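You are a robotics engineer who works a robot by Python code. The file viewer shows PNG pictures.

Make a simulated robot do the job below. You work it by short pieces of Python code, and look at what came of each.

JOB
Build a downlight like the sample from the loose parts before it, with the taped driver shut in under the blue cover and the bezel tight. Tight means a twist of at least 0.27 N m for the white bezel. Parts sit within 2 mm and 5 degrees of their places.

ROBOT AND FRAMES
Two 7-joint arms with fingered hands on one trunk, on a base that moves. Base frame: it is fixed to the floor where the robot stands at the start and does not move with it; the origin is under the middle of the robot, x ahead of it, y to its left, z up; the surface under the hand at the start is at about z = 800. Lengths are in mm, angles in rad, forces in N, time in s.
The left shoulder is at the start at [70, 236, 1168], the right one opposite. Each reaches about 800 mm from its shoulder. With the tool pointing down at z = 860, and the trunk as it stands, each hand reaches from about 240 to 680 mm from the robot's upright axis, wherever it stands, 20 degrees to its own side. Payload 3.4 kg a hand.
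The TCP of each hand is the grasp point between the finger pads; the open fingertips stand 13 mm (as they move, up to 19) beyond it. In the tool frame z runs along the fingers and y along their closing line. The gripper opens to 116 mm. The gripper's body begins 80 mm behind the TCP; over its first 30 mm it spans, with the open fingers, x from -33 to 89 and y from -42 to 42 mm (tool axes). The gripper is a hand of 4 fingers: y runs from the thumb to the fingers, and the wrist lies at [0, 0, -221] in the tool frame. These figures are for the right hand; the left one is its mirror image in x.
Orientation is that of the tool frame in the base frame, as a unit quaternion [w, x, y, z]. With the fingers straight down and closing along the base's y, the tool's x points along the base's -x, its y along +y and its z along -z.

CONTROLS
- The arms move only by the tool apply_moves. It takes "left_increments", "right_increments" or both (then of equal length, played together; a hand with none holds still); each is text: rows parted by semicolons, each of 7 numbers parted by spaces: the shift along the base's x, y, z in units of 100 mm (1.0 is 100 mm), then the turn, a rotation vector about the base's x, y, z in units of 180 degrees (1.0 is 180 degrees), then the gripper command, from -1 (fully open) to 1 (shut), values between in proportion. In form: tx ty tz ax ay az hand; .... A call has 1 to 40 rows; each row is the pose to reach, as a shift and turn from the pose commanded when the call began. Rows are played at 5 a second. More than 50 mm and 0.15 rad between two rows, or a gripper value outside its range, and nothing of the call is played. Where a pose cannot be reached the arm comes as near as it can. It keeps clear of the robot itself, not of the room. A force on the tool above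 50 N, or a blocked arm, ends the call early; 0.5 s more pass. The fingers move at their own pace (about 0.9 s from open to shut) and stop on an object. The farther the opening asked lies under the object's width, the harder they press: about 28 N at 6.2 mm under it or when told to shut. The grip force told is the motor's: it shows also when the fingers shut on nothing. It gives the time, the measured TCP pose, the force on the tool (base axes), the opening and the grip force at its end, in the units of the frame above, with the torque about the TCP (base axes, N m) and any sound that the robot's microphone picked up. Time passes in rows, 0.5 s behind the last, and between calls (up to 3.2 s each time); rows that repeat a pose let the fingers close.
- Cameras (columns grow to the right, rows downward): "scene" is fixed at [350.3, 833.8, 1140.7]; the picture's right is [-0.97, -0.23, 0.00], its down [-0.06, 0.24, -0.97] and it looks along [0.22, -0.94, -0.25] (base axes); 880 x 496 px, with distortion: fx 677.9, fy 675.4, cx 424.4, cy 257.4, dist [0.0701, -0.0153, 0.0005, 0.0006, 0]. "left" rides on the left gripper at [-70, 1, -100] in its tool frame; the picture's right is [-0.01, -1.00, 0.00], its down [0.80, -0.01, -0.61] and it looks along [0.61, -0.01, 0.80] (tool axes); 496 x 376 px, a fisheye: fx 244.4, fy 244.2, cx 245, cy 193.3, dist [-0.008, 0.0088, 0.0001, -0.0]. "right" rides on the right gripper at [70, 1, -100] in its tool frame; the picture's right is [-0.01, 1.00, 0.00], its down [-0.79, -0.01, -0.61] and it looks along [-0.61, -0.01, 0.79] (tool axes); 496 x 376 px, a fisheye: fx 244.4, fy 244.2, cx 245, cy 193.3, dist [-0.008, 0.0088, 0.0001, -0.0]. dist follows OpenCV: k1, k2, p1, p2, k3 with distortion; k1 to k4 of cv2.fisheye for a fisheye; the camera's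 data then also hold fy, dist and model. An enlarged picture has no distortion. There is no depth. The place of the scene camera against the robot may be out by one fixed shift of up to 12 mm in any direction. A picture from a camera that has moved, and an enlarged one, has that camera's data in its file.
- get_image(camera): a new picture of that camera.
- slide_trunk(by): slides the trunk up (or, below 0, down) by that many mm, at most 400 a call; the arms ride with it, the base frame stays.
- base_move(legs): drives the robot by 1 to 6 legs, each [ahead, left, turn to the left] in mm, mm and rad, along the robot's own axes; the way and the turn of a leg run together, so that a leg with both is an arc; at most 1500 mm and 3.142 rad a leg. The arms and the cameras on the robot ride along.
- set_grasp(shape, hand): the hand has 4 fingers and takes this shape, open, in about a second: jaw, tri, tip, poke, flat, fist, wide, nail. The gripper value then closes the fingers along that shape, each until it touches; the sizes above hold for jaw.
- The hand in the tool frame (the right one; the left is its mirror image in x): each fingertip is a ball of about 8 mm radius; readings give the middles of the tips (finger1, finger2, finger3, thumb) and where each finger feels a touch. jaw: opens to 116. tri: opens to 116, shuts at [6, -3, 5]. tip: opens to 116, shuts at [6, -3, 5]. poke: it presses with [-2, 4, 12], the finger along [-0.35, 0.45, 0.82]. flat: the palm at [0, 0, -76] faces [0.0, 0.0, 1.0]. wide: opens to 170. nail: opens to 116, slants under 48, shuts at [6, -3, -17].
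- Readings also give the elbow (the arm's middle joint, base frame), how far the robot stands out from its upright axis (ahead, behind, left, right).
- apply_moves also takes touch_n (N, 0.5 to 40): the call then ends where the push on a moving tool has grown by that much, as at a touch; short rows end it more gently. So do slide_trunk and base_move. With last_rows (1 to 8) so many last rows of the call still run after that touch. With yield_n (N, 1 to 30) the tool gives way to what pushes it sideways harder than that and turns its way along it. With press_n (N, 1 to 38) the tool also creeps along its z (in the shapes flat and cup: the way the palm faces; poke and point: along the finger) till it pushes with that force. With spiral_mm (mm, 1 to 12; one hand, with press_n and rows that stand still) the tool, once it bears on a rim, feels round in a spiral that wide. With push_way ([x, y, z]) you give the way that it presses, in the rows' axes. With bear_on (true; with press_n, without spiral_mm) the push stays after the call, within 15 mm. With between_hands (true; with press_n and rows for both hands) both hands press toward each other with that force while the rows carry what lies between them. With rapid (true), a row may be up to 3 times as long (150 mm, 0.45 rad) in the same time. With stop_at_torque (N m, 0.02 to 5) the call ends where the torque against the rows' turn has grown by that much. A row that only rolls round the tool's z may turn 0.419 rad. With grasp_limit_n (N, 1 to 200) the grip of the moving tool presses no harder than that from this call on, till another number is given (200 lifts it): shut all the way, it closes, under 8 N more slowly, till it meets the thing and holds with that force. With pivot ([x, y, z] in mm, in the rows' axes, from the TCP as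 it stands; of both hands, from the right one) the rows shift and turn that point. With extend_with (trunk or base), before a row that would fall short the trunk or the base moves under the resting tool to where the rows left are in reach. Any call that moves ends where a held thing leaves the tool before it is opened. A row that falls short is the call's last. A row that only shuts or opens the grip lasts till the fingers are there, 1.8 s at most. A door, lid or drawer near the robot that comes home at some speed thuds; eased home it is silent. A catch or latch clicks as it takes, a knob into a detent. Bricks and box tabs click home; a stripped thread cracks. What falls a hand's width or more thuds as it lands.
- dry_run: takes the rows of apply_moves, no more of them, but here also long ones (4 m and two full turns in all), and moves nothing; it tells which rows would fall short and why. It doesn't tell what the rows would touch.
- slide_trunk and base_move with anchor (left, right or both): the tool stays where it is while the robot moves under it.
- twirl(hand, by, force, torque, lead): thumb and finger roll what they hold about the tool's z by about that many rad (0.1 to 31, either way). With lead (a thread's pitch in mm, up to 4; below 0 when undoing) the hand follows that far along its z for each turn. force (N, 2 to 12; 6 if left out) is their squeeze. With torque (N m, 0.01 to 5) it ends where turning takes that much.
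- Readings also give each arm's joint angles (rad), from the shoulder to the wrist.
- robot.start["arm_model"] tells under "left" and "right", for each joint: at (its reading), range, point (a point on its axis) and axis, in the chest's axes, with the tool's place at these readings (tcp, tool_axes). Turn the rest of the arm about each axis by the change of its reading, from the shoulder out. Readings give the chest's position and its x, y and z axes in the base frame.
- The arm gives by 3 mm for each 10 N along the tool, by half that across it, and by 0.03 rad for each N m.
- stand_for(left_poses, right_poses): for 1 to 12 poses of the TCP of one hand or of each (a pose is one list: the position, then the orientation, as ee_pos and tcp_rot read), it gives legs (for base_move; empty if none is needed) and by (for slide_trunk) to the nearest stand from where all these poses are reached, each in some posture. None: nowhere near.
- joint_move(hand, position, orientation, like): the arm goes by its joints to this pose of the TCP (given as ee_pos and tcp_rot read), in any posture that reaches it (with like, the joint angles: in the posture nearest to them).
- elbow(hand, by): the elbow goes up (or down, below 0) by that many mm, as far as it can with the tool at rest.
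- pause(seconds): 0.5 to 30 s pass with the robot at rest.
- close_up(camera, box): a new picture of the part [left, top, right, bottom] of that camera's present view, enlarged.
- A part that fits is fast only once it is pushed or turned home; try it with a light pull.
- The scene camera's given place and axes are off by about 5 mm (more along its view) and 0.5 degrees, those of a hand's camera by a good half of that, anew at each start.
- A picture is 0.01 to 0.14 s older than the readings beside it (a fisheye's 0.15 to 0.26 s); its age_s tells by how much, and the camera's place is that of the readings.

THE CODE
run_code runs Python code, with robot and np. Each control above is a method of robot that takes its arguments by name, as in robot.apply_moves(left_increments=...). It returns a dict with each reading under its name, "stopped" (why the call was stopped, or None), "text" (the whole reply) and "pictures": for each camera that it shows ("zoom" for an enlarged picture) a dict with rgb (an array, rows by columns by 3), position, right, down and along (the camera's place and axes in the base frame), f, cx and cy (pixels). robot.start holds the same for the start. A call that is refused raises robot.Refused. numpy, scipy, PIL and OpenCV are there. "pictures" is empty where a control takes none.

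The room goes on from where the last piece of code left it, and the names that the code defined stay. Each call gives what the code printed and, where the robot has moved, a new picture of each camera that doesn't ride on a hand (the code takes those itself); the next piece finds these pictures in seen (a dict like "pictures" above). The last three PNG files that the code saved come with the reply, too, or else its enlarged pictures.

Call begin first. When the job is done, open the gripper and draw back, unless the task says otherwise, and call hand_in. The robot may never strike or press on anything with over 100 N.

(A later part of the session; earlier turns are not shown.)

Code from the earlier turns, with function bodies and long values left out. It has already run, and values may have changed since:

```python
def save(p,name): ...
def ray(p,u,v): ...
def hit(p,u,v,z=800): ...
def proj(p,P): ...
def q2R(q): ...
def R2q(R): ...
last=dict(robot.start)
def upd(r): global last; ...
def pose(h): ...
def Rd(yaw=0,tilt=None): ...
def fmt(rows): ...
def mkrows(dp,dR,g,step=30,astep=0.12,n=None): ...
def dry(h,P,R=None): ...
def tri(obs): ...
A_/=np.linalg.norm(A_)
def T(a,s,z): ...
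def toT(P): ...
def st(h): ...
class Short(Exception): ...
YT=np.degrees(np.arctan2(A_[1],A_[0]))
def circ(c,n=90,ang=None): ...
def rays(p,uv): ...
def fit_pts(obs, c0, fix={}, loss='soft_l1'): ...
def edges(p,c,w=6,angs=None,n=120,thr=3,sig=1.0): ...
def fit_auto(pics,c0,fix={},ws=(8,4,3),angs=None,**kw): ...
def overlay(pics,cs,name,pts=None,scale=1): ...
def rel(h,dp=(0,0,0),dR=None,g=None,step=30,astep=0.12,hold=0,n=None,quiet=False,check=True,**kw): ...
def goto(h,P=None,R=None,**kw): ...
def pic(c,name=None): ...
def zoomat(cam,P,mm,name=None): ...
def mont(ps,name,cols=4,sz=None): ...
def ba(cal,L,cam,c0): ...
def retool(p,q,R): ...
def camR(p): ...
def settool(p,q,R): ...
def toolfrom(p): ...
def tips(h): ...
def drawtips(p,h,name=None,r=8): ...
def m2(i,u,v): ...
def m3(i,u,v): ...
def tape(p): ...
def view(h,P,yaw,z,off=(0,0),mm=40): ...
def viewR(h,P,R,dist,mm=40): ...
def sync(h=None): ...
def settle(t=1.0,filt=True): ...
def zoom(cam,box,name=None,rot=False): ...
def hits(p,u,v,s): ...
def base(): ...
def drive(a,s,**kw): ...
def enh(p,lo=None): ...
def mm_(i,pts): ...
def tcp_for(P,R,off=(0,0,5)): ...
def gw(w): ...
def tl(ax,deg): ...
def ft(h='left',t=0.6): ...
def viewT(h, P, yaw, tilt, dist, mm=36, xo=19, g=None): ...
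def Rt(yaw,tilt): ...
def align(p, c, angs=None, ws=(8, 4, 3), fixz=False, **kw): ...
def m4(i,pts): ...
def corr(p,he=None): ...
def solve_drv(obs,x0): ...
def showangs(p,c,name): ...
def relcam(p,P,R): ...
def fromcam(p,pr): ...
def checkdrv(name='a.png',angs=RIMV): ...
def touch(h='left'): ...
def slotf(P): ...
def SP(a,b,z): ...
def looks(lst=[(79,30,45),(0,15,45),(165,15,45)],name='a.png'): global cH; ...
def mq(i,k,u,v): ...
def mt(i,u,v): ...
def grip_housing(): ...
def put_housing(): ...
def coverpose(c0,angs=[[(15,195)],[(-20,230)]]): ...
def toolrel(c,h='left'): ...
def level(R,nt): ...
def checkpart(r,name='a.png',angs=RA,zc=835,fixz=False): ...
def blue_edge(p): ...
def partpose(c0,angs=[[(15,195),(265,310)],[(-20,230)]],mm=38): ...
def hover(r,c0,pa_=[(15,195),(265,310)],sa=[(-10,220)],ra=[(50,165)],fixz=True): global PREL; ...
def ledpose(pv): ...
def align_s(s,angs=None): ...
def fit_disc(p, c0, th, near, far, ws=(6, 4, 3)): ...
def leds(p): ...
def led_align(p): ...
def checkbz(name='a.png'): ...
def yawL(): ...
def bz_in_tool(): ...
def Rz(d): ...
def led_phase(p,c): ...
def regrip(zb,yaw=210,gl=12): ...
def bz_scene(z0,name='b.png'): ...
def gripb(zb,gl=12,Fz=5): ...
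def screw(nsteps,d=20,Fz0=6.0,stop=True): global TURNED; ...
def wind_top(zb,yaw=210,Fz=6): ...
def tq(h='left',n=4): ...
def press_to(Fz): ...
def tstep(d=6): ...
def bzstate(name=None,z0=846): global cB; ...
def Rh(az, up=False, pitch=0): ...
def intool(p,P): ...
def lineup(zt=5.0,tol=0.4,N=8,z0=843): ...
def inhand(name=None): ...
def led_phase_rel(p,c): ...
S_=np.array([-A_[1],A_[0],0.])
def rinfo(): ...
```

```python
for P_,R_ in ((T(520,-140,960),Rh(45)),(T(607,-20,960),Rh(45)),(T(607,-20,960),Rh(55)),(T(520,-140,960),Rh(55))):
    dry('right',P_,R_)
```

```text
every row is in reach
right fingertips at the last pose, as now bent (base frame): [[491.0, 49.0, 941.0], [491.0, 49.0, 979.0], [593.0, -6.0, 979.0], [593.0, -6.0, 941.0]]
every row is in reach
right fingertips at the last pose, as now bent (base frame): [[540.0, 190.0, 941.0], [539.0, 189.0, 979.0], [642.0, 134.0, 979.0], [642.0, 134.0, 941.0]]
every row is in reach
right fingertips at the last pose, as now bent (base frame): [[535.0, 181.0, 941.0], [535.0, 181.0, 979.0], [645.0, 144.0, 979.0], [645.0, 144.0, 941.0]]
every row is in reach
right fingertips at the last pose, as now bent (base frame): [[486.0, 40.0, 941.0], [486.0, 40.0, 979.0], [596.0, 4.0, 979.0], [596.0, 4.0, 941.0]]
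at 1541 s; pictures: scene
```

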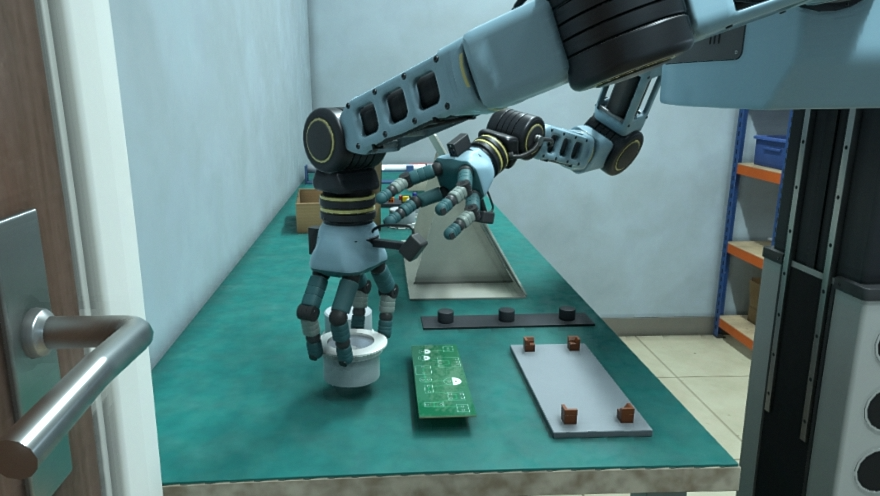

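```python
goto('right',T(520,-135,955),Rh(50),step=15,astep=0.06,quiet=True); settle(0.5); rinfo()
goto('left',T(607,-20,1009),step=8,quiet=True); settle(1.0); c,_=inhand('a.png'); print(toT(c[:3]), last['left_joint angles'])
zoomat('scene',c[:3]-[0,0,20],130,'b.png');
```

```text
R tcp [ 519.5 -133.4  955.4] wrist [ 377.5 -302.7  954.5] cam [ 455.7 -210.   875. ] elbow [ 181.  -524.2 1041.4] [0.101, 0.663, -0.909, 1.843, -2.527, -0.202, 1.436] F [-0.1, 0.6, -0.2]
in hand [ 1.24 -0.08  5.13] fit 0.06 led off [ 0.04 -0.02] ph 12.4 12 yaw 150.4 w 68.7 F [0.11, 0.08, -1.7] touch [[-17.0, 36.7, 5.7], [15.9, 37.9, 4.8], [16.6, -37.8, 4.9], [-16.0, -37.5, 4.7]]
[ 607.8  -20.  1004.3] [1.531, 0.476, -1.618, 1.384, -1.597, 1.501, 1.957]
at 1551 s; pictures: scene, a.png, b.png
```

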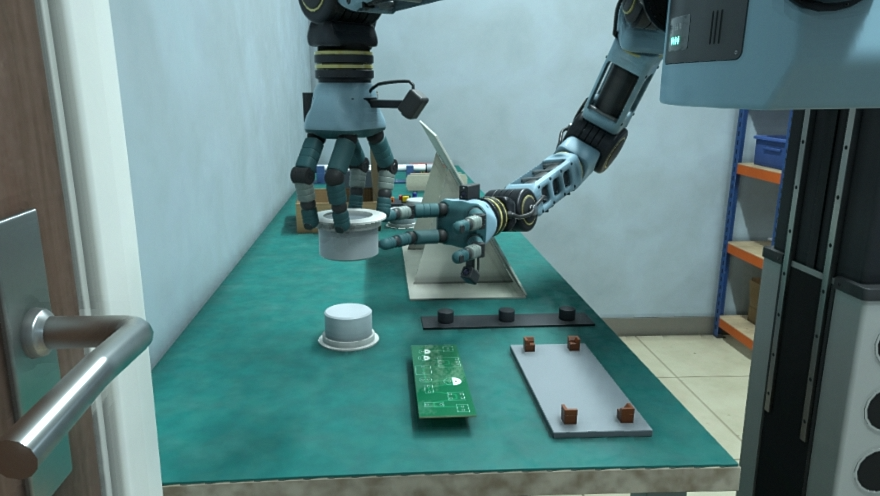

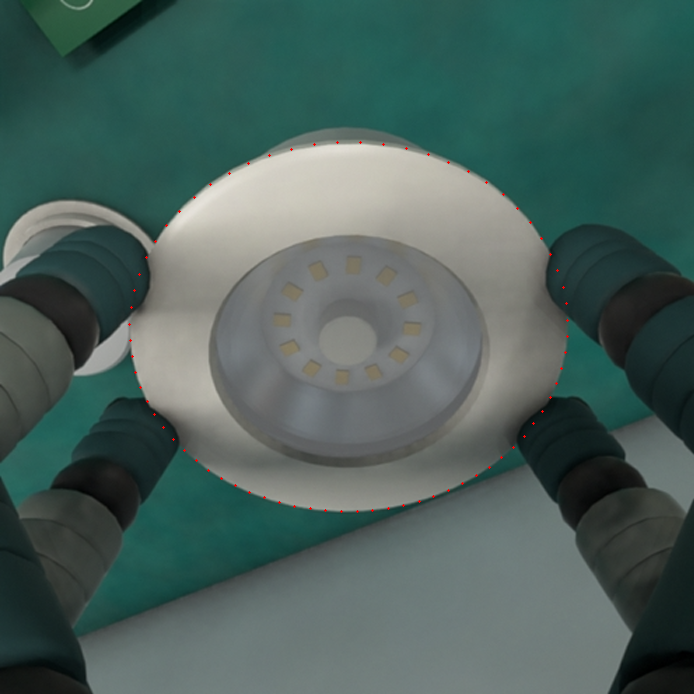

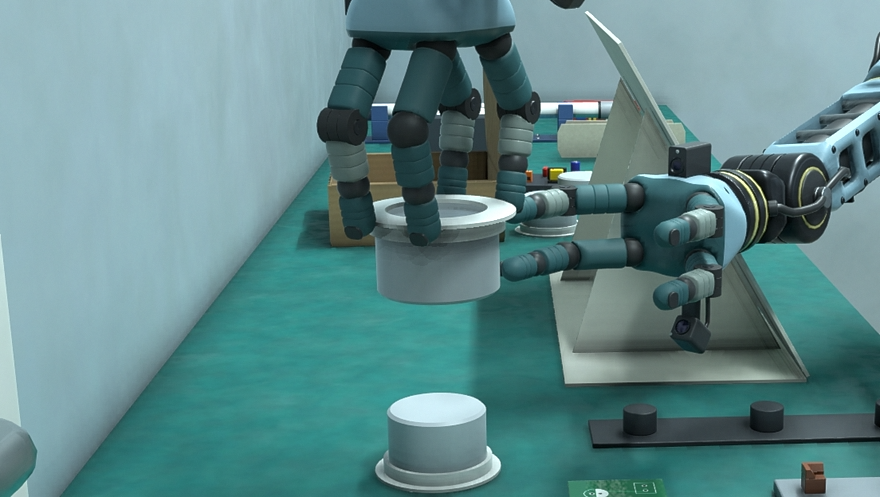

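```python
Rr=Rh(50); zr=Rr.apply([0,0,1])
Pg=np.r_[c[:2],c[2]-43+12-19]-4.0*zr
goto('right',Pg-60*zr,Rr,g=gw(100),step=12,quiet=True); settle(0.8); rinfo()
zoomat('scene',c[:3]-[0,0,20],90,'b.png')
r=robot.get_image(camera='right'); pr=dict(r['pictures']['right'])
overlay([pr],[np.r_[c[:2],c[2]-42,32.1],np.r_[c[:2],c[2]-2,41.1]],'a.png',scale=2)
dry('right',Pg,Rr);
```

```text
R tcp [567.  -69.8 954.9] wrist [ 425.2 -239.3  955.1] cam [ 502.6 -146.4  875. ] elbow [ 227.9 -466.  1019.4] [0.283, 0.426, -0.984, 1.62, -2.424, -0.14, 1.33] F [-0.5, -1.0, -0.5]
every row is in reach
right fingertips at the last pose, as now bent (base frame): [[535.0, 181.0, 935.0], [535.0, 181.0, 973.0], [642.0, 135.0, 973.0], [642.0, 135.0, 935.0]]
at 1553 s; pictures: scene, b.png, a.png
```

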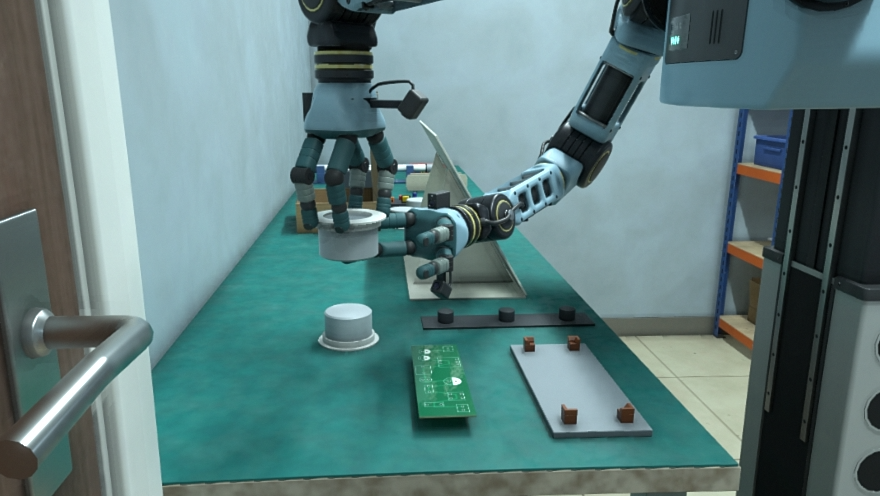

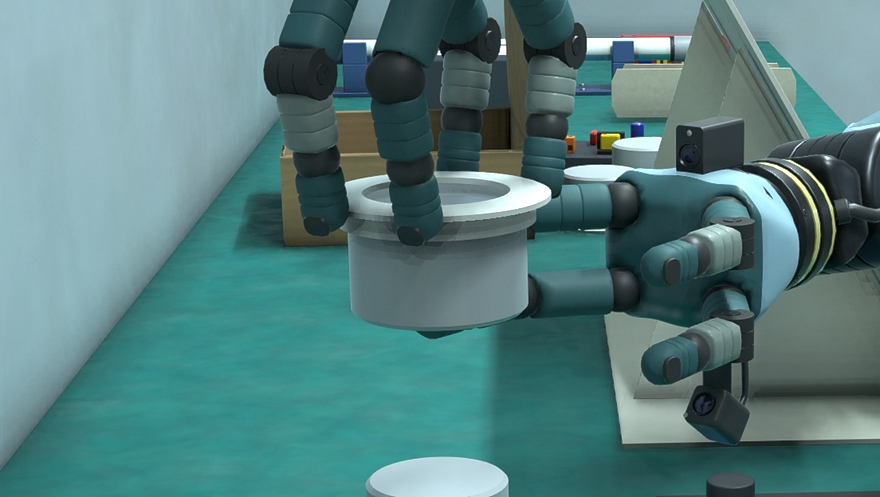

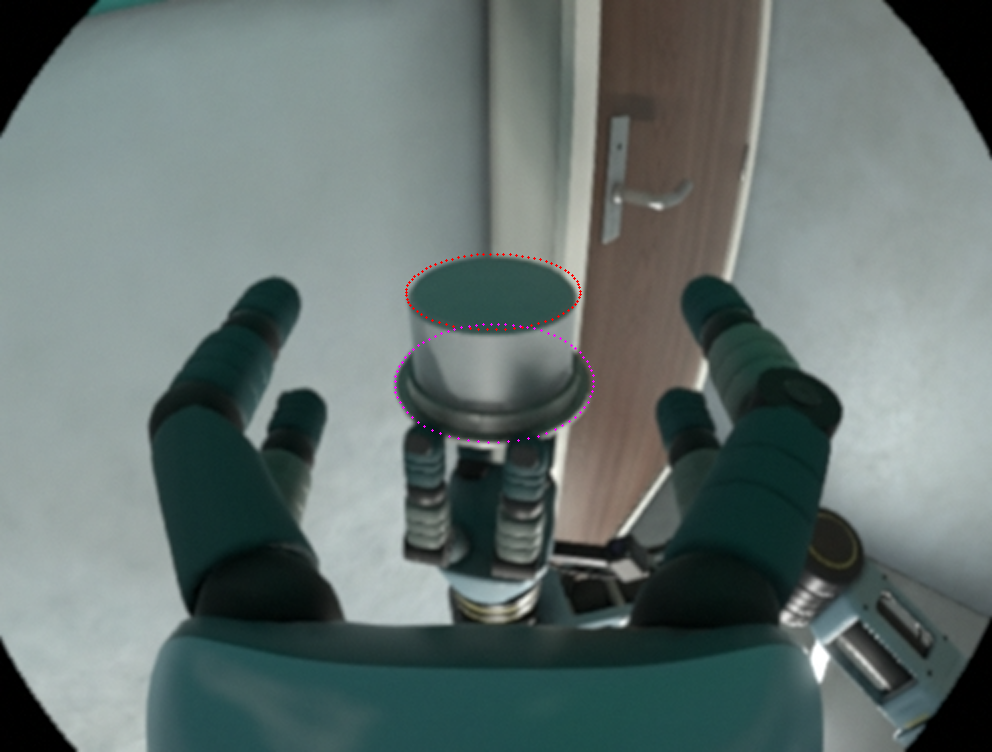

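```python
goto('right',Pg,Rr,step=8,quiet=True); settle(0.8)
rel('right',(0,0,0),g=gw(72),n=1,hold=2,quiet=True); settle(1.0); rinfo()
P,R=pose('right'); print('housing in right tool',R.inv().apply(np.r_[c[:2],c[2]-31]-P).round(1), last['right_fingertips'])
c,_=inhand()
s=align_s(zoomat('scene',c[:3]-[0,0,25],60)); save(s,'b.png')
r=robot.close_up(camera='right',box=[150,90,346,286]); pr=dict(r['pictures']['zoom'])
overlay([pr],[np.r_[c[:2],c[2]-42,32.1],np.r_[c[:2],c[2]-2,41.1]],'a.png',scale=1.6,pts=[P+R.apply(t) for t in last['right_fingertips']])
```

```text
R tcp [606.2 -22.5 954.1] wrist [ 463.9 -191.5  954.5] cam [541.4 -98.8 874.3] elbow [ 266.8 -417.8 1029.2] [0.435, 0.255, -1.051, 1.382, -2.396, -0.161, 1.337] F [0.2, -0.2, -0.1]
housing in right tool [-19.2   0.5   2.9] [[19.0, 44.2, 4.6], [-18.4, 43.0, 5.0], [-19.2, -44.1, 5.5], [18.7, -44.2, 3.6]]
in hand [ 1.21 -0.12  5.13] fit 0.03 led off [ 0.03 -0.06] ph 12.3 12 yaw 150.4 w 68.7 F [0.15, -0.11, -1.48] touch [[-16.4, 36.6, 5.0], [15.5, 38.5, 5.1], [17.9, -38.0, 4.9], [-16.2, -37.2, 4.5]]
at 1559 s; pictures: scene, b.png, a.png
```

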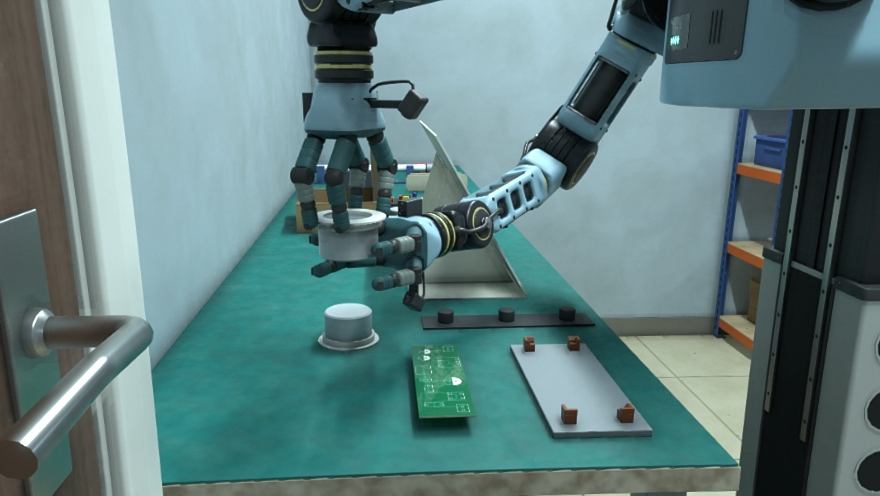

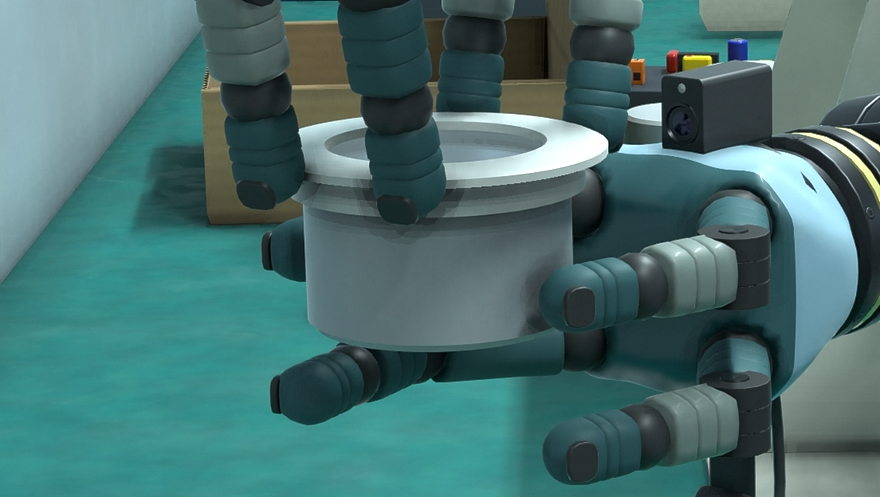

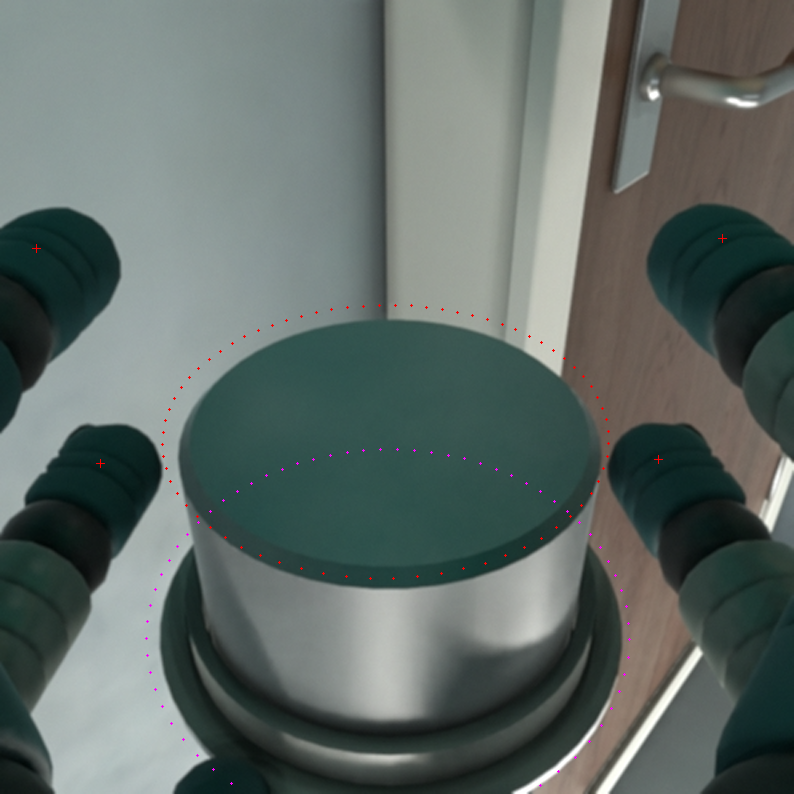

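```python
rel('right',Rr.apply([0,0.8,0.6]),n=1,quiet=True); settle(0.6)
def both(t=0.6):
    upd(robot.pause(seconds=t))
    print('L F',last['left_mean force'],'T',last['left_wrist_torque'],'w',last['left_gripper_width'],last['left_grasp_force'],'| R F',last['right_mean force'],'T',last['right_wrist_torque'],'w',last['right_gripper_width'],last['right_grasp_force'],touch('right'))
both()
rel('right',(0,0,0),g=gw(45),n=1,hold=5,grasp_limit_n=5,quiet=True); both(); print(last['right_fingertips'])
c,_=inhand('a.png')
s=align_s(zoomat('scene',c[:3]-[0,0,25],60)); save(s,'b.png')
```

```text
L F [0.17, 0.28, -1.71] T [0.02, -0.03, -0.01] w 68.7 10.0 | R F [-0.01, -0.12, 0.11] T [-0.02, 0.0, -0.02] w 71.7 0.2 None
L F [0.24, -0.17, -1.96] T [0.0, -0.01, 0.0] w 68.7 10.2 | R F [0.26, 0.04, -0.1] T [0.0, 0.0, 0.02] w 50.4 4.8 [None, [-19.6, 31.5, 5.2], [-18.5, -31.1, 5.2], None]
[[18.8, 28.5, 3.8], [-18.4, 37.1, 4.7], [-19.3, -36.7, 4.9], [19.0, -30.9, 4.5]]
in hand [ 1.06 -0.08  4.93] fit 0.06 led off [ 0.1  -0.08] ph 12.2 12 yaw 150.4 w 68.7 F [0.24, -0.17, -1.96] touch [[-17.5, 36.4, 5.5], [15.7, 37.6, 4.7], [17.9, -38.3, 4.6], [-15.9, -37.5, 4.8]]
at 1569 s; pictures: scene, a.png, b.png
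```

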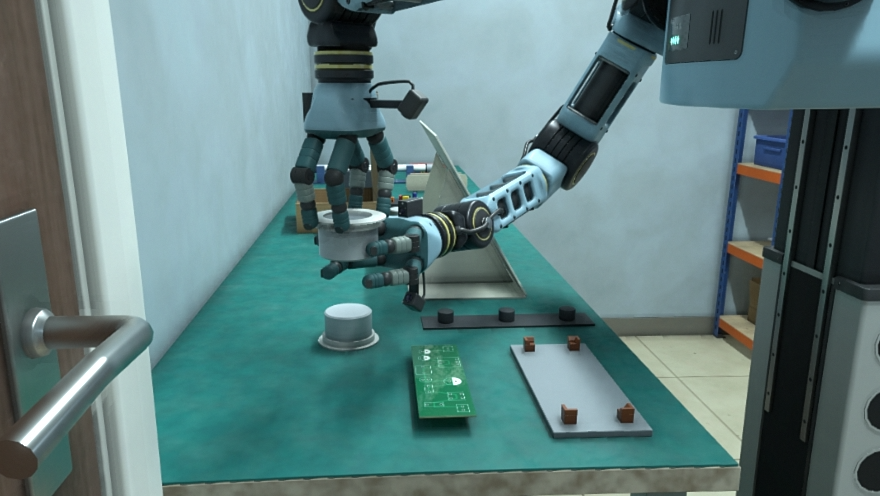

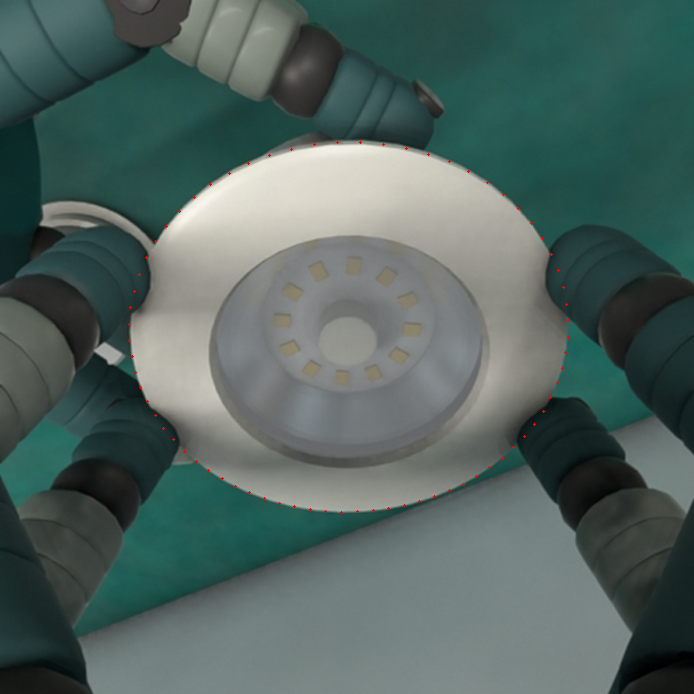

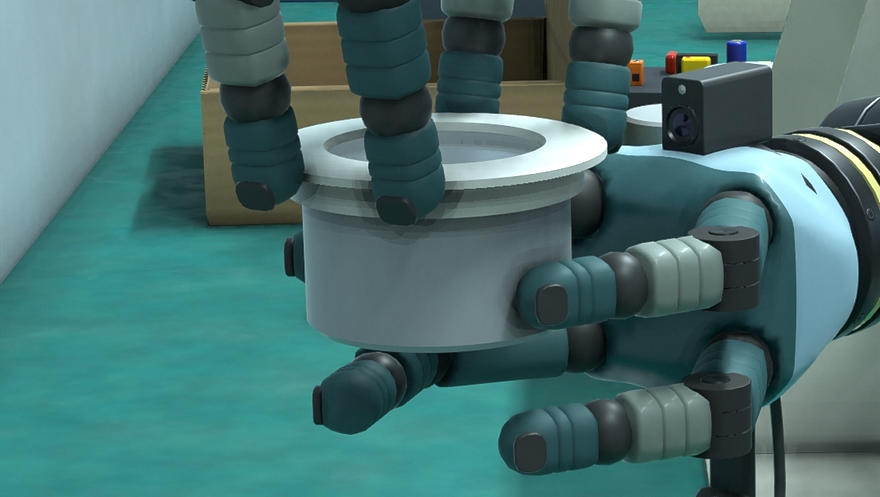

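```python
rel('right',(0,0,0),g=gw(30),n=1,hold=3,grasp_limit_n=12,quiet=True); both()
rel('right',(0,0,0),g=gw(30),n=1,hold=3,grasp_limit_n=25,quiet=True); both(); print(last['right_fingertips'])
c,_=inhand()
rel('left',(0,0,0),g=gw(50),n=1,hold=3,grasp_limit_n=16,quiet=True); both()
c,_=inhand('a.png')
s=align_s(zoomat('scene',c[:3]-[0,0,25],60)); save(s,'b.png')
```

```text
L F [-0.2, -0.22, -1.32] T [-0.05, 0.02, 0.01] w 68.7 10.0 | R F [-0.32, 0.51, -0.21] T [-0.03, 0.02, 0.03] w 43.4 12.2 [None, [-19.4, 31.2, 5.2], [-18.6, -30.7, 4.2], None]
L F [0.89, -1.17, -1.37] T [-0.02, 0.04, -0.03] w 68.7 10.1 | R F [-0.48, 1.09, -0.62] T [-0.06, -0.05, 0.04] w 35.1 24.4 [None, [-19.3, 31.4, 4.6], [-19.2, -31.2, 4.2], None]
[[18.8, 1.9, -4.5], [-18.7, 35.2, 4.2], [-19.3, -36.0, 5.5], [19.7, -12.6, -0.7]]
in hand [ 1.12 -0.04  4.96] fit 0.08 led off [ 0.09 -0.1 ] ph 12.0 12 yaw 150.3 w 68.7 F [0.89, -1.17, -1.37] touch [[-17.6, 37.0, 5.6], [16.6, 38.2, 5.0], [16.6, -37.6, 4.0], [-15.6, -37.3, 5.4]]
L F [0.62, -0.79, -1.95] T [-0.03, -0.03, 0.02] w 67.3 16.3 | R F [-0.83, 1.17, 0.09] T [-0.02, -0.04, -0.03] w 35.9 24.1 [None, [-18.5, 31.5, 5.3], [-18.7, -30.9, 3.7], None]
in hand [1.04 0.3  4.79] fit 0.06 led off [ 0.11 -0.09] ph 11.7 12 yaw 150.4 w 67.3 F [0.62, -0.79, -1.95] touch [[-16.2, 37.4, 5.4], [16.4, 38.2, 5.5], [17.1, -36.8, 4.1], [-16.3, -35.5, 4.2]]
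at 1579 s; pictures: scene, a.png, b.png
```

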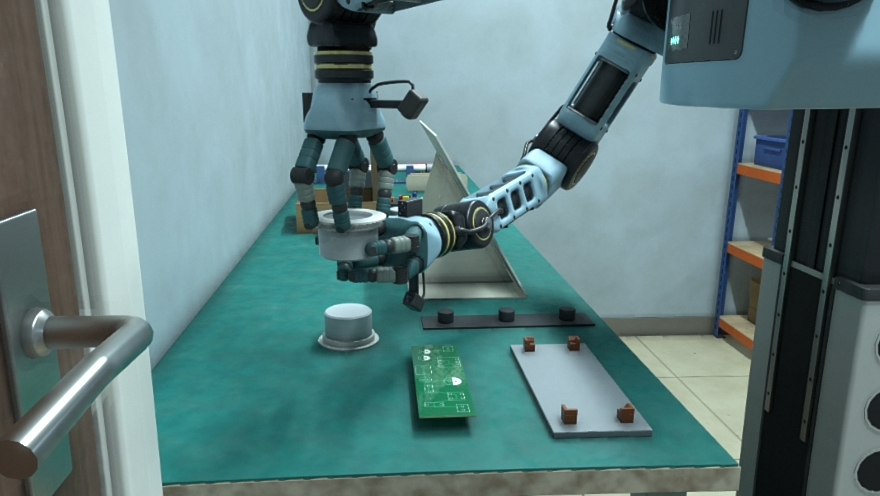

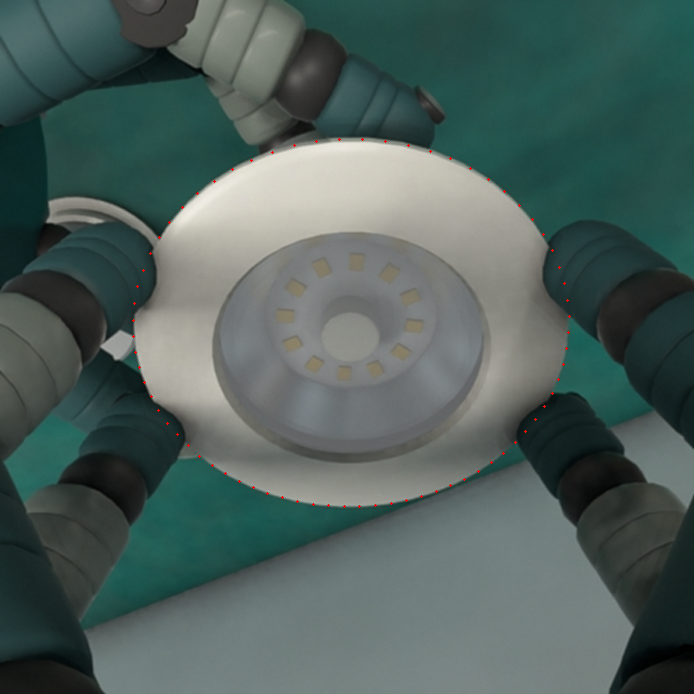

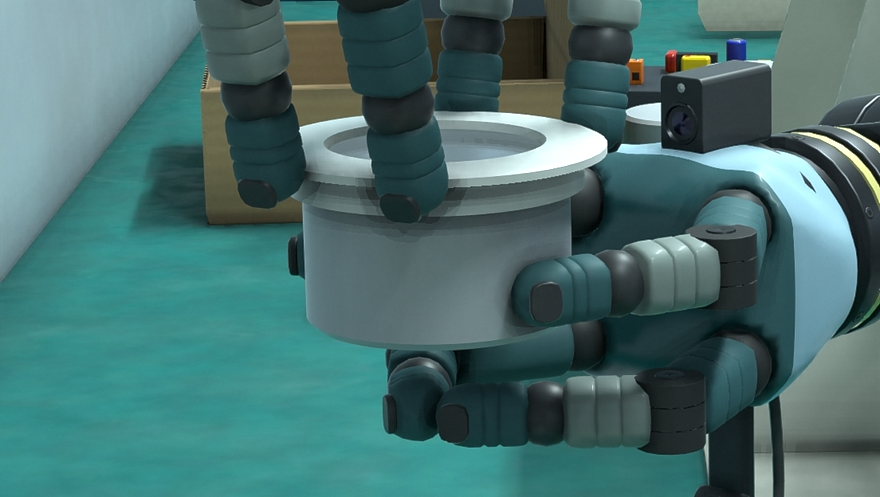

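```python
LOG2=[]
def t2(d=3):
    r=rel('left',(0,0,0),Rz(-d),n=1,quiet=True,check=False)
    tl0,tr0=last['left_wrist_torque'][2],last['right_wrist_torque'][2]
    snd=[l for l in r['text'].split('\n') if 'sound' in l or 'hear' in l or 'crack' in l]
    upd(robot.pause(seconds=0.5)); tl1,tr1=last['left_wrist_torque'][2],last['right_wrist_torque'][2]
    print('step',d,snd,r['stopped'],'Tz end L/R',tl0,tr0,'then',tl1,tr1,'FL',last['left_mean force'],'wR',last['right_gripper_width'],touch('right'))
    c,ph=inhand('a.png'); LOG2.append((yawL(),np.degrees(ph)%30,tl0,tr0,tl1,tr1,intool(pic('left'),c)[2]))
    return (tl0-tr0)/2,(tl1-tr1)/2
for i in range(5):
    a_,b_=t2(3)
    if max(a_,b_)>0.42 or abs(LOG2[-1][-1]-4.9)>1.3: break
print(np.round(LOG2,2))
```

```text
step 3 [] None Tz end L/R 0.3 -0.26 then 0.21 -0.22 FL [0.04, -1.3, -1.45] wR 35.9 [None, [-18.7, 31.9, 3.6], [-18.9, -31.1, 4.0], None]
in hand [1.24 0.47 4.87] fit 0.08 led off [ 0.1  -0.16] ph 10.5 12 yaw 147.7 w 67.2 F [0.04, -1.3, -1.45] touch [[-15.1, 37.0, 4.7], [16.0, 37.8, 4.7], [17.2, -37.1, 5.5], [-15.4, -36.5, 5.1]]
step 3 [] None Tz end L/R 0.47 -0.5 then 0.44 -0.48 FL [0.06, -1.13, -2.4] wR 35.5 [None, [-17.9, 30.2, 5.0], [-18.7, -29.7, 4.6], None]
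in hand [1.5  0.37 4.99] fit 0.11 led off [ 0.07 -0.16] ph 9.2 12 yaw 145.2 w 67.3 F [0.06, -1.13, -2.4] touch [[-16.1, 37.8, 5.5], [15.9, 38.2, 5.1], [18.2, -37.7, 5.0], [-16.4, -36.8, 5.4]]
[[-195.4    10.54    0.3    -0.26    0.21   -0.22    4.42]
 [-197.94    9.18    0.47   -0.5     0.44   -0.48    5.02]]
at 1582 s; pictures: scene, a.png
```

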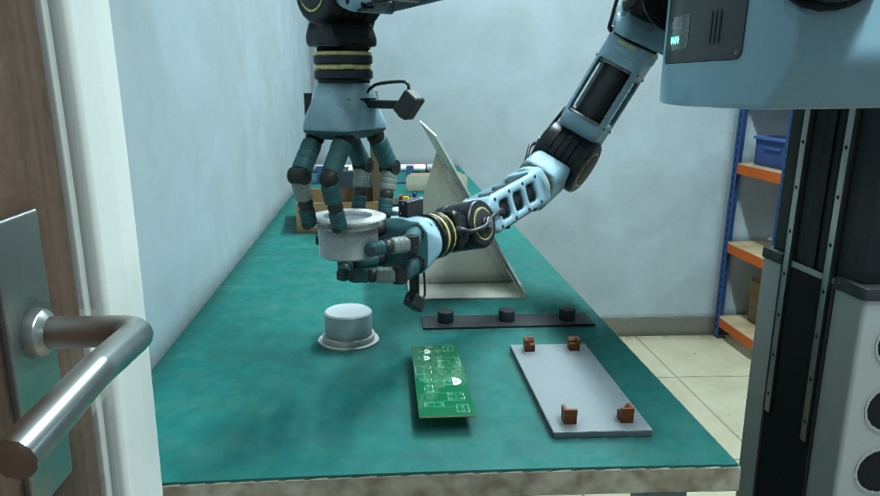

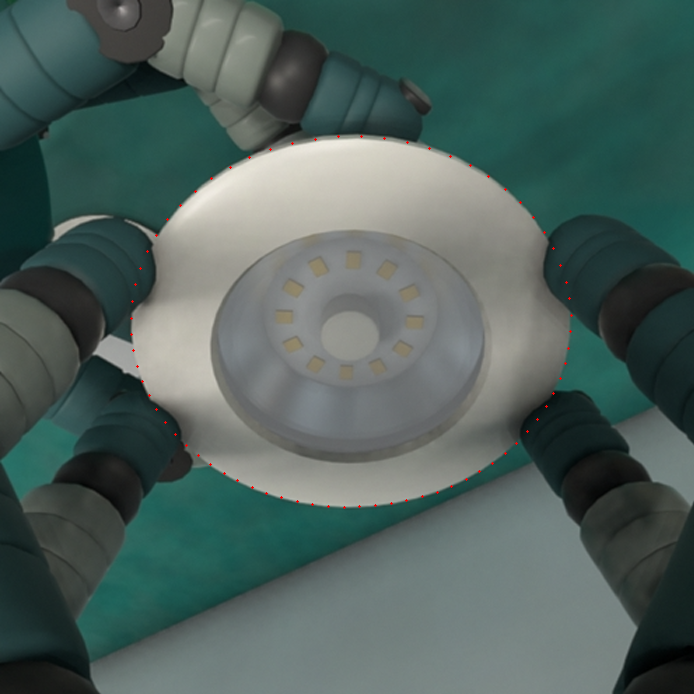

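```python
both(0.5); both(0.5)
for i in range(3):
    tz=(last['left_wrist_torque'][2]-last['right_wrist_torque'][2])/2
    if tz<0.12: break
    rel('left',(0,0,0),Rz(1.3),n=1,quiet=True,check=False); both(0.5)
rel('left',(0,0,0),g=gw(55),n=1,hold=2,grasp_limit_n=12,quiet=True); both(); c,_=inhand()
rel('right',(0,0,0),g=gw(30),n=1,hold=3,grasp_limit_n=10,quiet=True); both()
rel('right',(0,0,0),g=gw(30),n=1,hold=3,grasp_limit_n=3,quiet=True); both()
c,_=inhand('a.png'); print('left grip',last['left_grasp_force'])
```

```text
L F [-0.35, -1.06, -1.9] T [-0.01, 0.0, 0.47] w 67.3 16.1 | R F [-0.24, 1.24, 0.37] T [-0.05, -0.02, -0.47] w 35.5 25.0 [None, [-18.7, 30.9, 4.1], [-19.8, -29.7, 3.9], None]
L F [-0.11, -0.98, -2.47] T [-0.04, 0.04, 0.43] w 67.2 16.1 | R F [0.45, 1.47, 0.75] T [-0.03, 0.03, -0.42] w 35.5 24.6 [None, [-19.9, 31.4, 4.5], [-17.9, -30.6, 3.8], None]
L F [-0.99, -1.74, -2.68] T [-0.05, 0.01, 0.33] w 67.0 16.0 | R F [0.92, 2.31, 1.16] T [-0.04, 0.0, -0.31] w 35.5 25.1 [None, [-19.0, 31.0, 5.1], [-19.4, -30.8, 4.3], None]
L F [-0.42, -0.55, -1.27] T [-0.01, 0.02, 0.19] w 67.1 15.6 | R F [0.57, 1.07, -0.59] T [-0.04, 0.03, -0.18] w 35.5 24.8 [None, [-18.6, 30.8, 5.1], [-19.9, -30.6, 4.1], None]
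L F [-1.16, -0.62, -1.52] T [-0.03, 0.02, 0.07] w 67.1 16.6 | R F [1.22, 0.81, -0.02] T [0.0, 0.06, -0.04] w 35.5 25.0 [None, [-19.1, 30.7, 5.5], [-19.3, -31.1, 4.3], None]
L F [-0.92, -0.46, -1.59] T [-0.03, 0.02, 0.08] w 67.6 11.3 | R F [1.67, 0.55, -0.04] T [-0.02, 0.09, -0.1] w 35.5 24.8 [None, [-19.0, 30.7, 4.2], [-19.2, -30.8, 4.2], None]
in hand [1.67 0.34 5.14] fit 0.07 led off [ 0.09 -0.12] ph 11.0 12 yaw 148.3 w 67.6 F [-0.92, -0.46, -1.59] touch [[-15.8, 37.4, 4.9], [15.3, 38.0, 5.6], [17.2, -37.6, 3.9], [-16.7, -36.5, 5.2]]
L F [-0.81, -0.51, -1.56] T [-0.02, 0.04, 0.09] w 67.6 11.7 | R F [0.86, 0.3, 0.17] T [-0.02, 0.01, -0.07] w 43.9 9.9 [None, [-18.9, 30.4, 4.6], [-19.2, -31.8, 4.3], None]
L F [-0.43, -0.36, -1.7] T [0.03, 0.0, -0.02] w 67.2 11.7 | R F [0.14, -0.15, -0.02] T [-0.01, -0.01, -0.05] w 53.2 3.3 [None, [-19.1, 29.8, 5.4], [-19.1, -30.5, 4.2], None]
in hand [1.69 0.23 5.07] fit 0.01 led off [ 0.08 -0.12] ph 10.6 12 yaw 148.2 w 67.2 F [-0.43, -0.36, -1.7] touch [[-16.2, 36.5, 6.2], [15.7, 38.1, 5.3], [16.3, -37.8, 3.8], [-17.0, -35.9, 5.3]]
left grip 11.7
at 1593 s; pictures: scene, a.png
```

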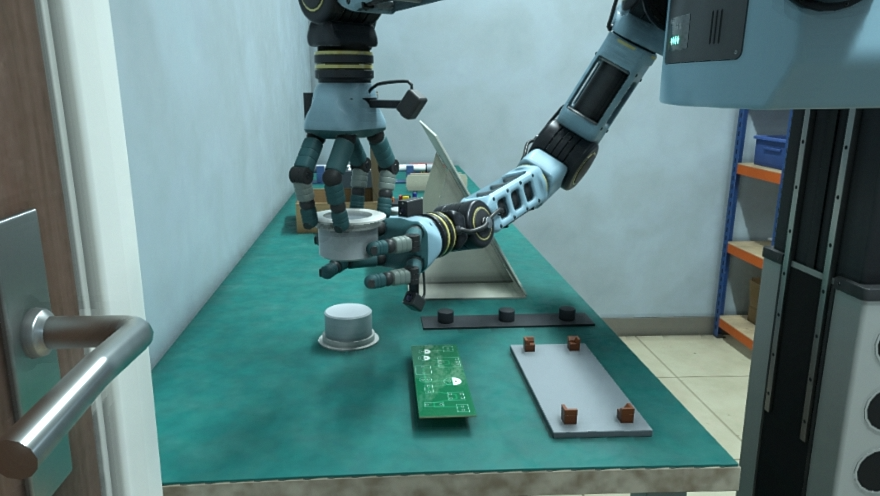

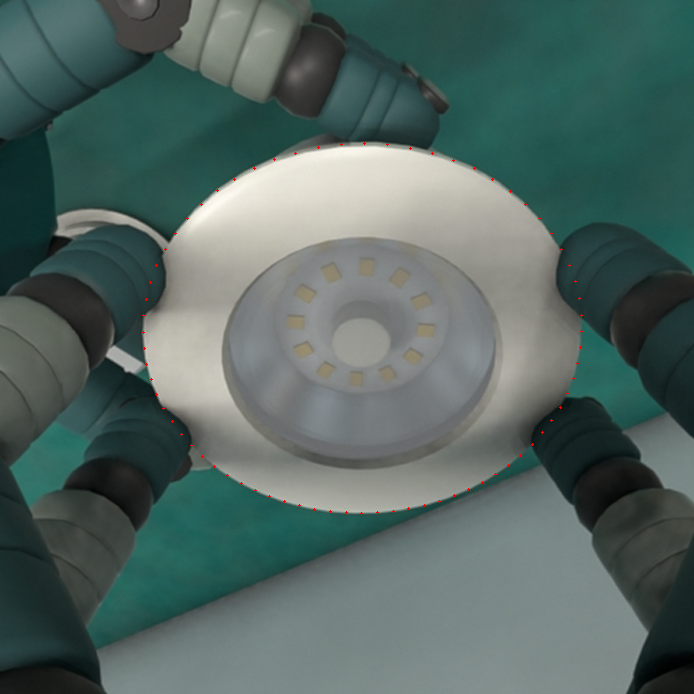

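```python
rel('right',(0,0,0),g=gw(66),n=1,hold=2,quiet=True); both(); c,_=inhand()
rel('right',(0,0,0),g=gw(100),n=1,hold=2,quiet=True); sync('right')
rel('right',-150*zr,step=20,quiet=True); rinfo()
sync('left'); goto('left',T(607,-20,862),step=8,quiet=True); settle(0.8); c,_=inhand('a.png'); print(toT(c[:3]))
```

```text
L F [0.1, 0.37, -1.69] T [0.05, 0.01, 0.0] w 67.1 11.7 | R F [-0.08, -0.31, -0.19] T [0.01, 0.02, -0.04] w 65.8 0.0 None
in hand [1.8  0.24 5.08] fit 0.07 led off [ 0.02 -0.06] ph 10.4 12 yaw 148.1 w 67.1 F [0.1, 0.37, -1.69] touch [[-16.0, 37.5, 4.6], [16.0, 38.6, 5.0], [17.0, -36.6, 3.5], [-16.5, -36.0, 4.5]]
R tcp [ 509.1 -136.2  954.3] wrist [ 366.7 -305.2  954.2] cam [ 444.5 -212.5  874.3] elbow [ 178.  -530.  1046.2] [0.093, 0.7, -0.935, 1.873, -2.402, -0.223, 1.323] F [-0.4, 0.4, -0.4]
in hand [1.9  0.28 5.18] fit 0.07 led off [ 0.02 -0.03] ph 10.4 12 yaw 148.1 w 67.1 F [0.02, 0.26, -1.68] touch [[-15.6, 37.4, 5.0], [15.7, 38.0, 4.8], [16.8, -37.0, 3.8], [-15.9, -35.4, 5.5]]
[606.5 -21.1 858. ]
at 1607 s; pictures: scene, a.png
```

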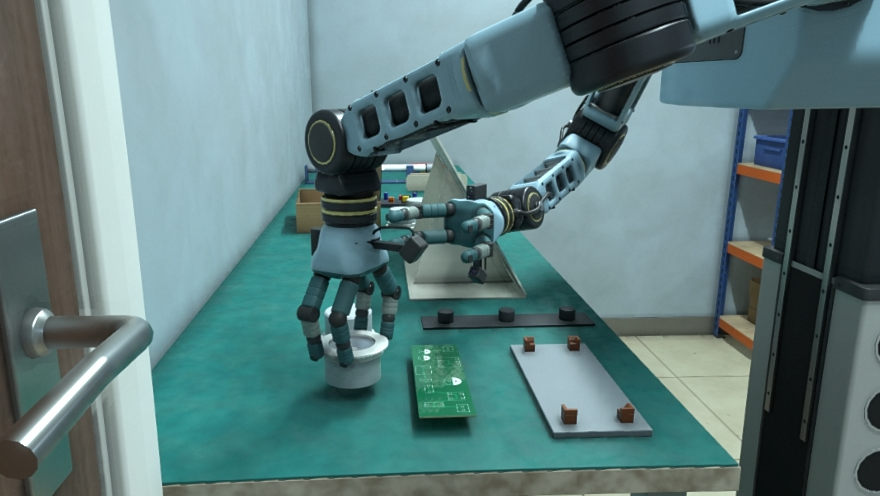

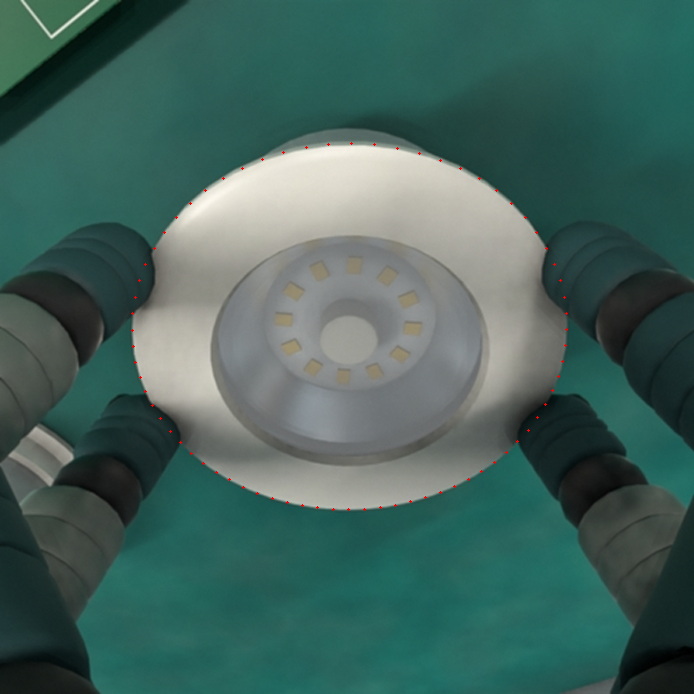

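```python
sync('right')
goto('right',T(520,-180,975),Rh(40,pitch=25),step=15,astep=0.08,quiet=True); rinfo()
goto('right',T(525,-215,1010),Rh(30,pitch=55),step=15,astep=0.08,quiet=True); rinfo()
goto('right',T(520,-240,1180),Rh(25,pitch=60),quiet=True); rinfo()
dry('right',T(463,-480,1180),Rd(YT));
```

```text
R tcp [ 520.9 -181.1  975.1] wrist [ 367.2 -310.2 1067.8] cam [ 425.8 -261.2  944.4] elbow [ 106.3 -464.7 1009.7] [-0.234, 0.377, -0.394, 2.239, -2.704, 0.731, 1.374] F [-0.2, -0.8, 0.4]
R tcp [ 525.5 -216.1 1010.1] wrist [ 415.6 -280.3 1190.7] cam [ 419.3 -278.1 1045.7] elbow [ 224.1 -447.7 1013.8] [0.229, 0.319, -0.48, 2.272, -2.777, 1.667, 1.765] F [-1.0, -0.5, 0.1]
R tcp [ 519.9 -241.2 1179.6] wrist [ 420.1 -287.8 1371.2] cam [ 411.9 -291.8 1226.4] elbow [ 360.3 -503.8 1165.7] [1.049, 0.565, -0.635, 2.225, -2.061, 1.981, 2.309] F [1.1, 0.0, -0.5]
every row is in reach
right fingertips at the last pose, as now bent (base frame): [[548.0, -275.0, 1175.0], [584.0, -264.0, 1176.0], [618.0, -375.0, 1175.0], [581.0, -386.0, 1175.0]]
at 1614 s; pictures: scene
```

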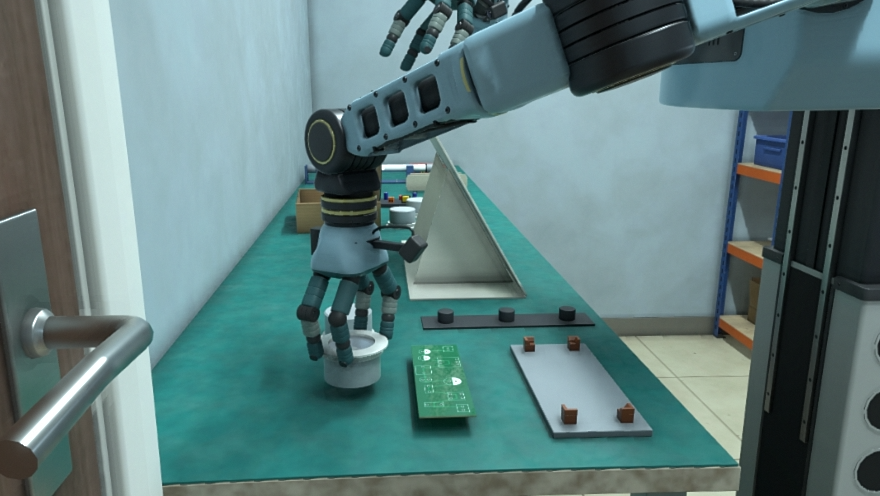

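```python
goto('right',T(463,-480,1180),Rd(YT),quiet=True); settle(0.5); rinfo()
assert last['right_elbow'][2]>1230
goto('left',T(640,55,868),Rd(YT+175),step=10,astep=0.05,quiet=True); settle(0.6); inhand()
drive(120,-260); c,_=inhand('a.png'); print(toT(c[:3]))
```

```text
R tcp [ 464.7 -482.6 1179.5] wrist [ 464.6 -483.5 1400.5] cam [ 384.7 -483.2 1279.5] elbow [ 230.5 -633.2 1262.5] [1.292, 1.316, -0.833, 1.997, -1.435, 2.021, 2.258] F [0.1, -0.3, -0.1]
in hand [1.84 0.3  5.02] fit 0.02 led off [0.08 0.01] ph 6.8 10 yaw 174.8 w 67.1 F [0.18, 0.4, -1.75] touch [[-15.4, 37.3, 5.1], [15.0, 37.9, 4.6], [17.1, -37.2, 3.9], [-16.3, -35.6, 5.5]]
base (array([ 118.6, -258.4, 1271.7]), np.float64(0.29913856213063955)) stop None
left [690.1 -66.1 867.7] 67.2 12.0
right [ 513.1 -602.4 1178.8] 100.2 0.2
in hand [1.89 0.29 5.12] fit 0.06 led off [0.1  0.04] ph 6.7 11 yaw 174.8 w 67.2 F [-0.12, -0.29, -1.66] touch [[-16.7, 37.4, 5.0], [15.5, 37.8, 5.1], [17.4, -37.1, 3.4], [-16.2, -35.1, 4.7]]
[691.7 -66.  863. ]
at 1631 s; pictures: scene, a.png
```

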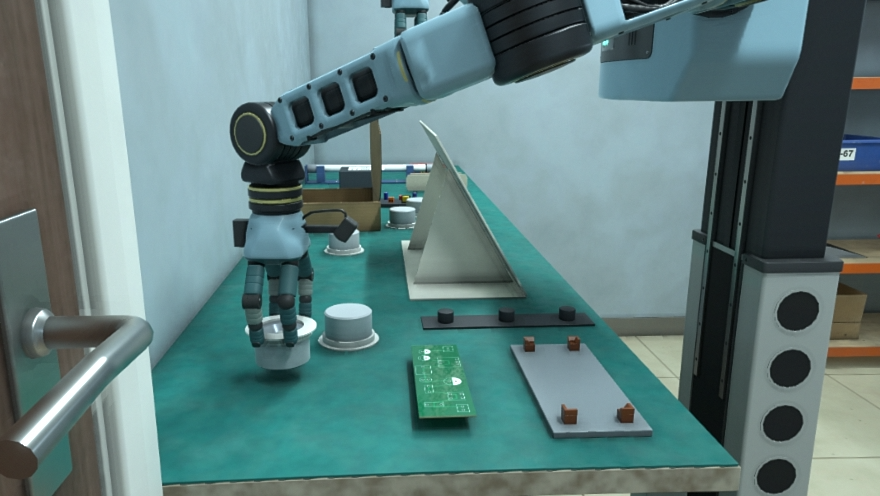

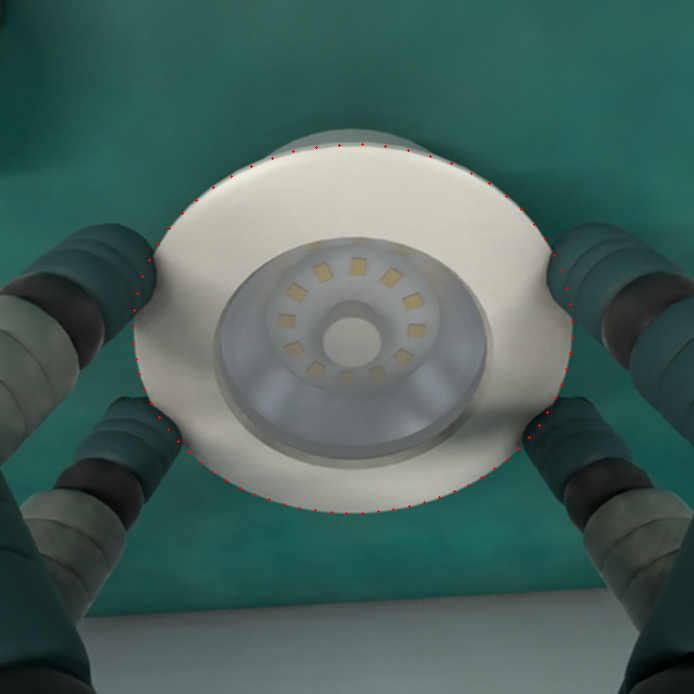

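```python
drive(180,-300)
drive(190,-381); c,_=inhand(); print(toT(c[:3]))
goto('left',T(768,-212,862),Rd(YT+180),step=8,quiet=True); settle(1.0); c,_=inhand('a.png'); print(toT(c[:3]),last['left_joint angles'],toT(np.array(last['left_elbow'])))
zoomat('scene',c[:3]+[0,0,60],160,'b.png');
```

```text
base (array([ 179.4, -301.1, 1271.7]), np.float64(0.30008701374314667)) stop None
left [ 749.4 -105.6  869.2] 67.6 12.2
right [ 574.2 -641.7 1180.9] 100.2 0.1
base (array([ 189.4, -380.9, 1271.7]), np.float64(0.2999914787651096)) stop None
left [ 760.7 -185.9  868.2] 67.6 11.7
right [ 584.3 -722.4 1180.8] 100.2 0.1
in hand [2.   0.3  5.57] fit 0.08 led off [ 0.12 -0.  ] ph 6.6 12 yaw 175.0 w 67.6 F [0.16, -0.14, -1.91] touch [[-16.6, 36.6, 4.8], [16.4, 38.7, 5.0], [16.9, -36.3, 5.3], [-15.8, -36.5, 4.8]]
[ 762.7 -185.7  863.2]
in hand [1.96 0.26 5.53] fit 0.06 led off [0.15 0.03] ph 11.7 12 yaw 179.9 w 67.6 F [-0.07, 0.0, -1.69] touch [[-16.0, 37.2, 5.0], [15.5, 38.3, 5.6], [15.7, -37.4, 4.5], [-16.3, -35.9, 4.6]]
[ 770.5 -211.9  856.8] [1.267, 0.34, -1.679, 0.904, -1.679, 1.227, 2.162] [ 509.5  -77.9 1191.5]
at 1649 s; pictures: scene, a.png, b.png
```

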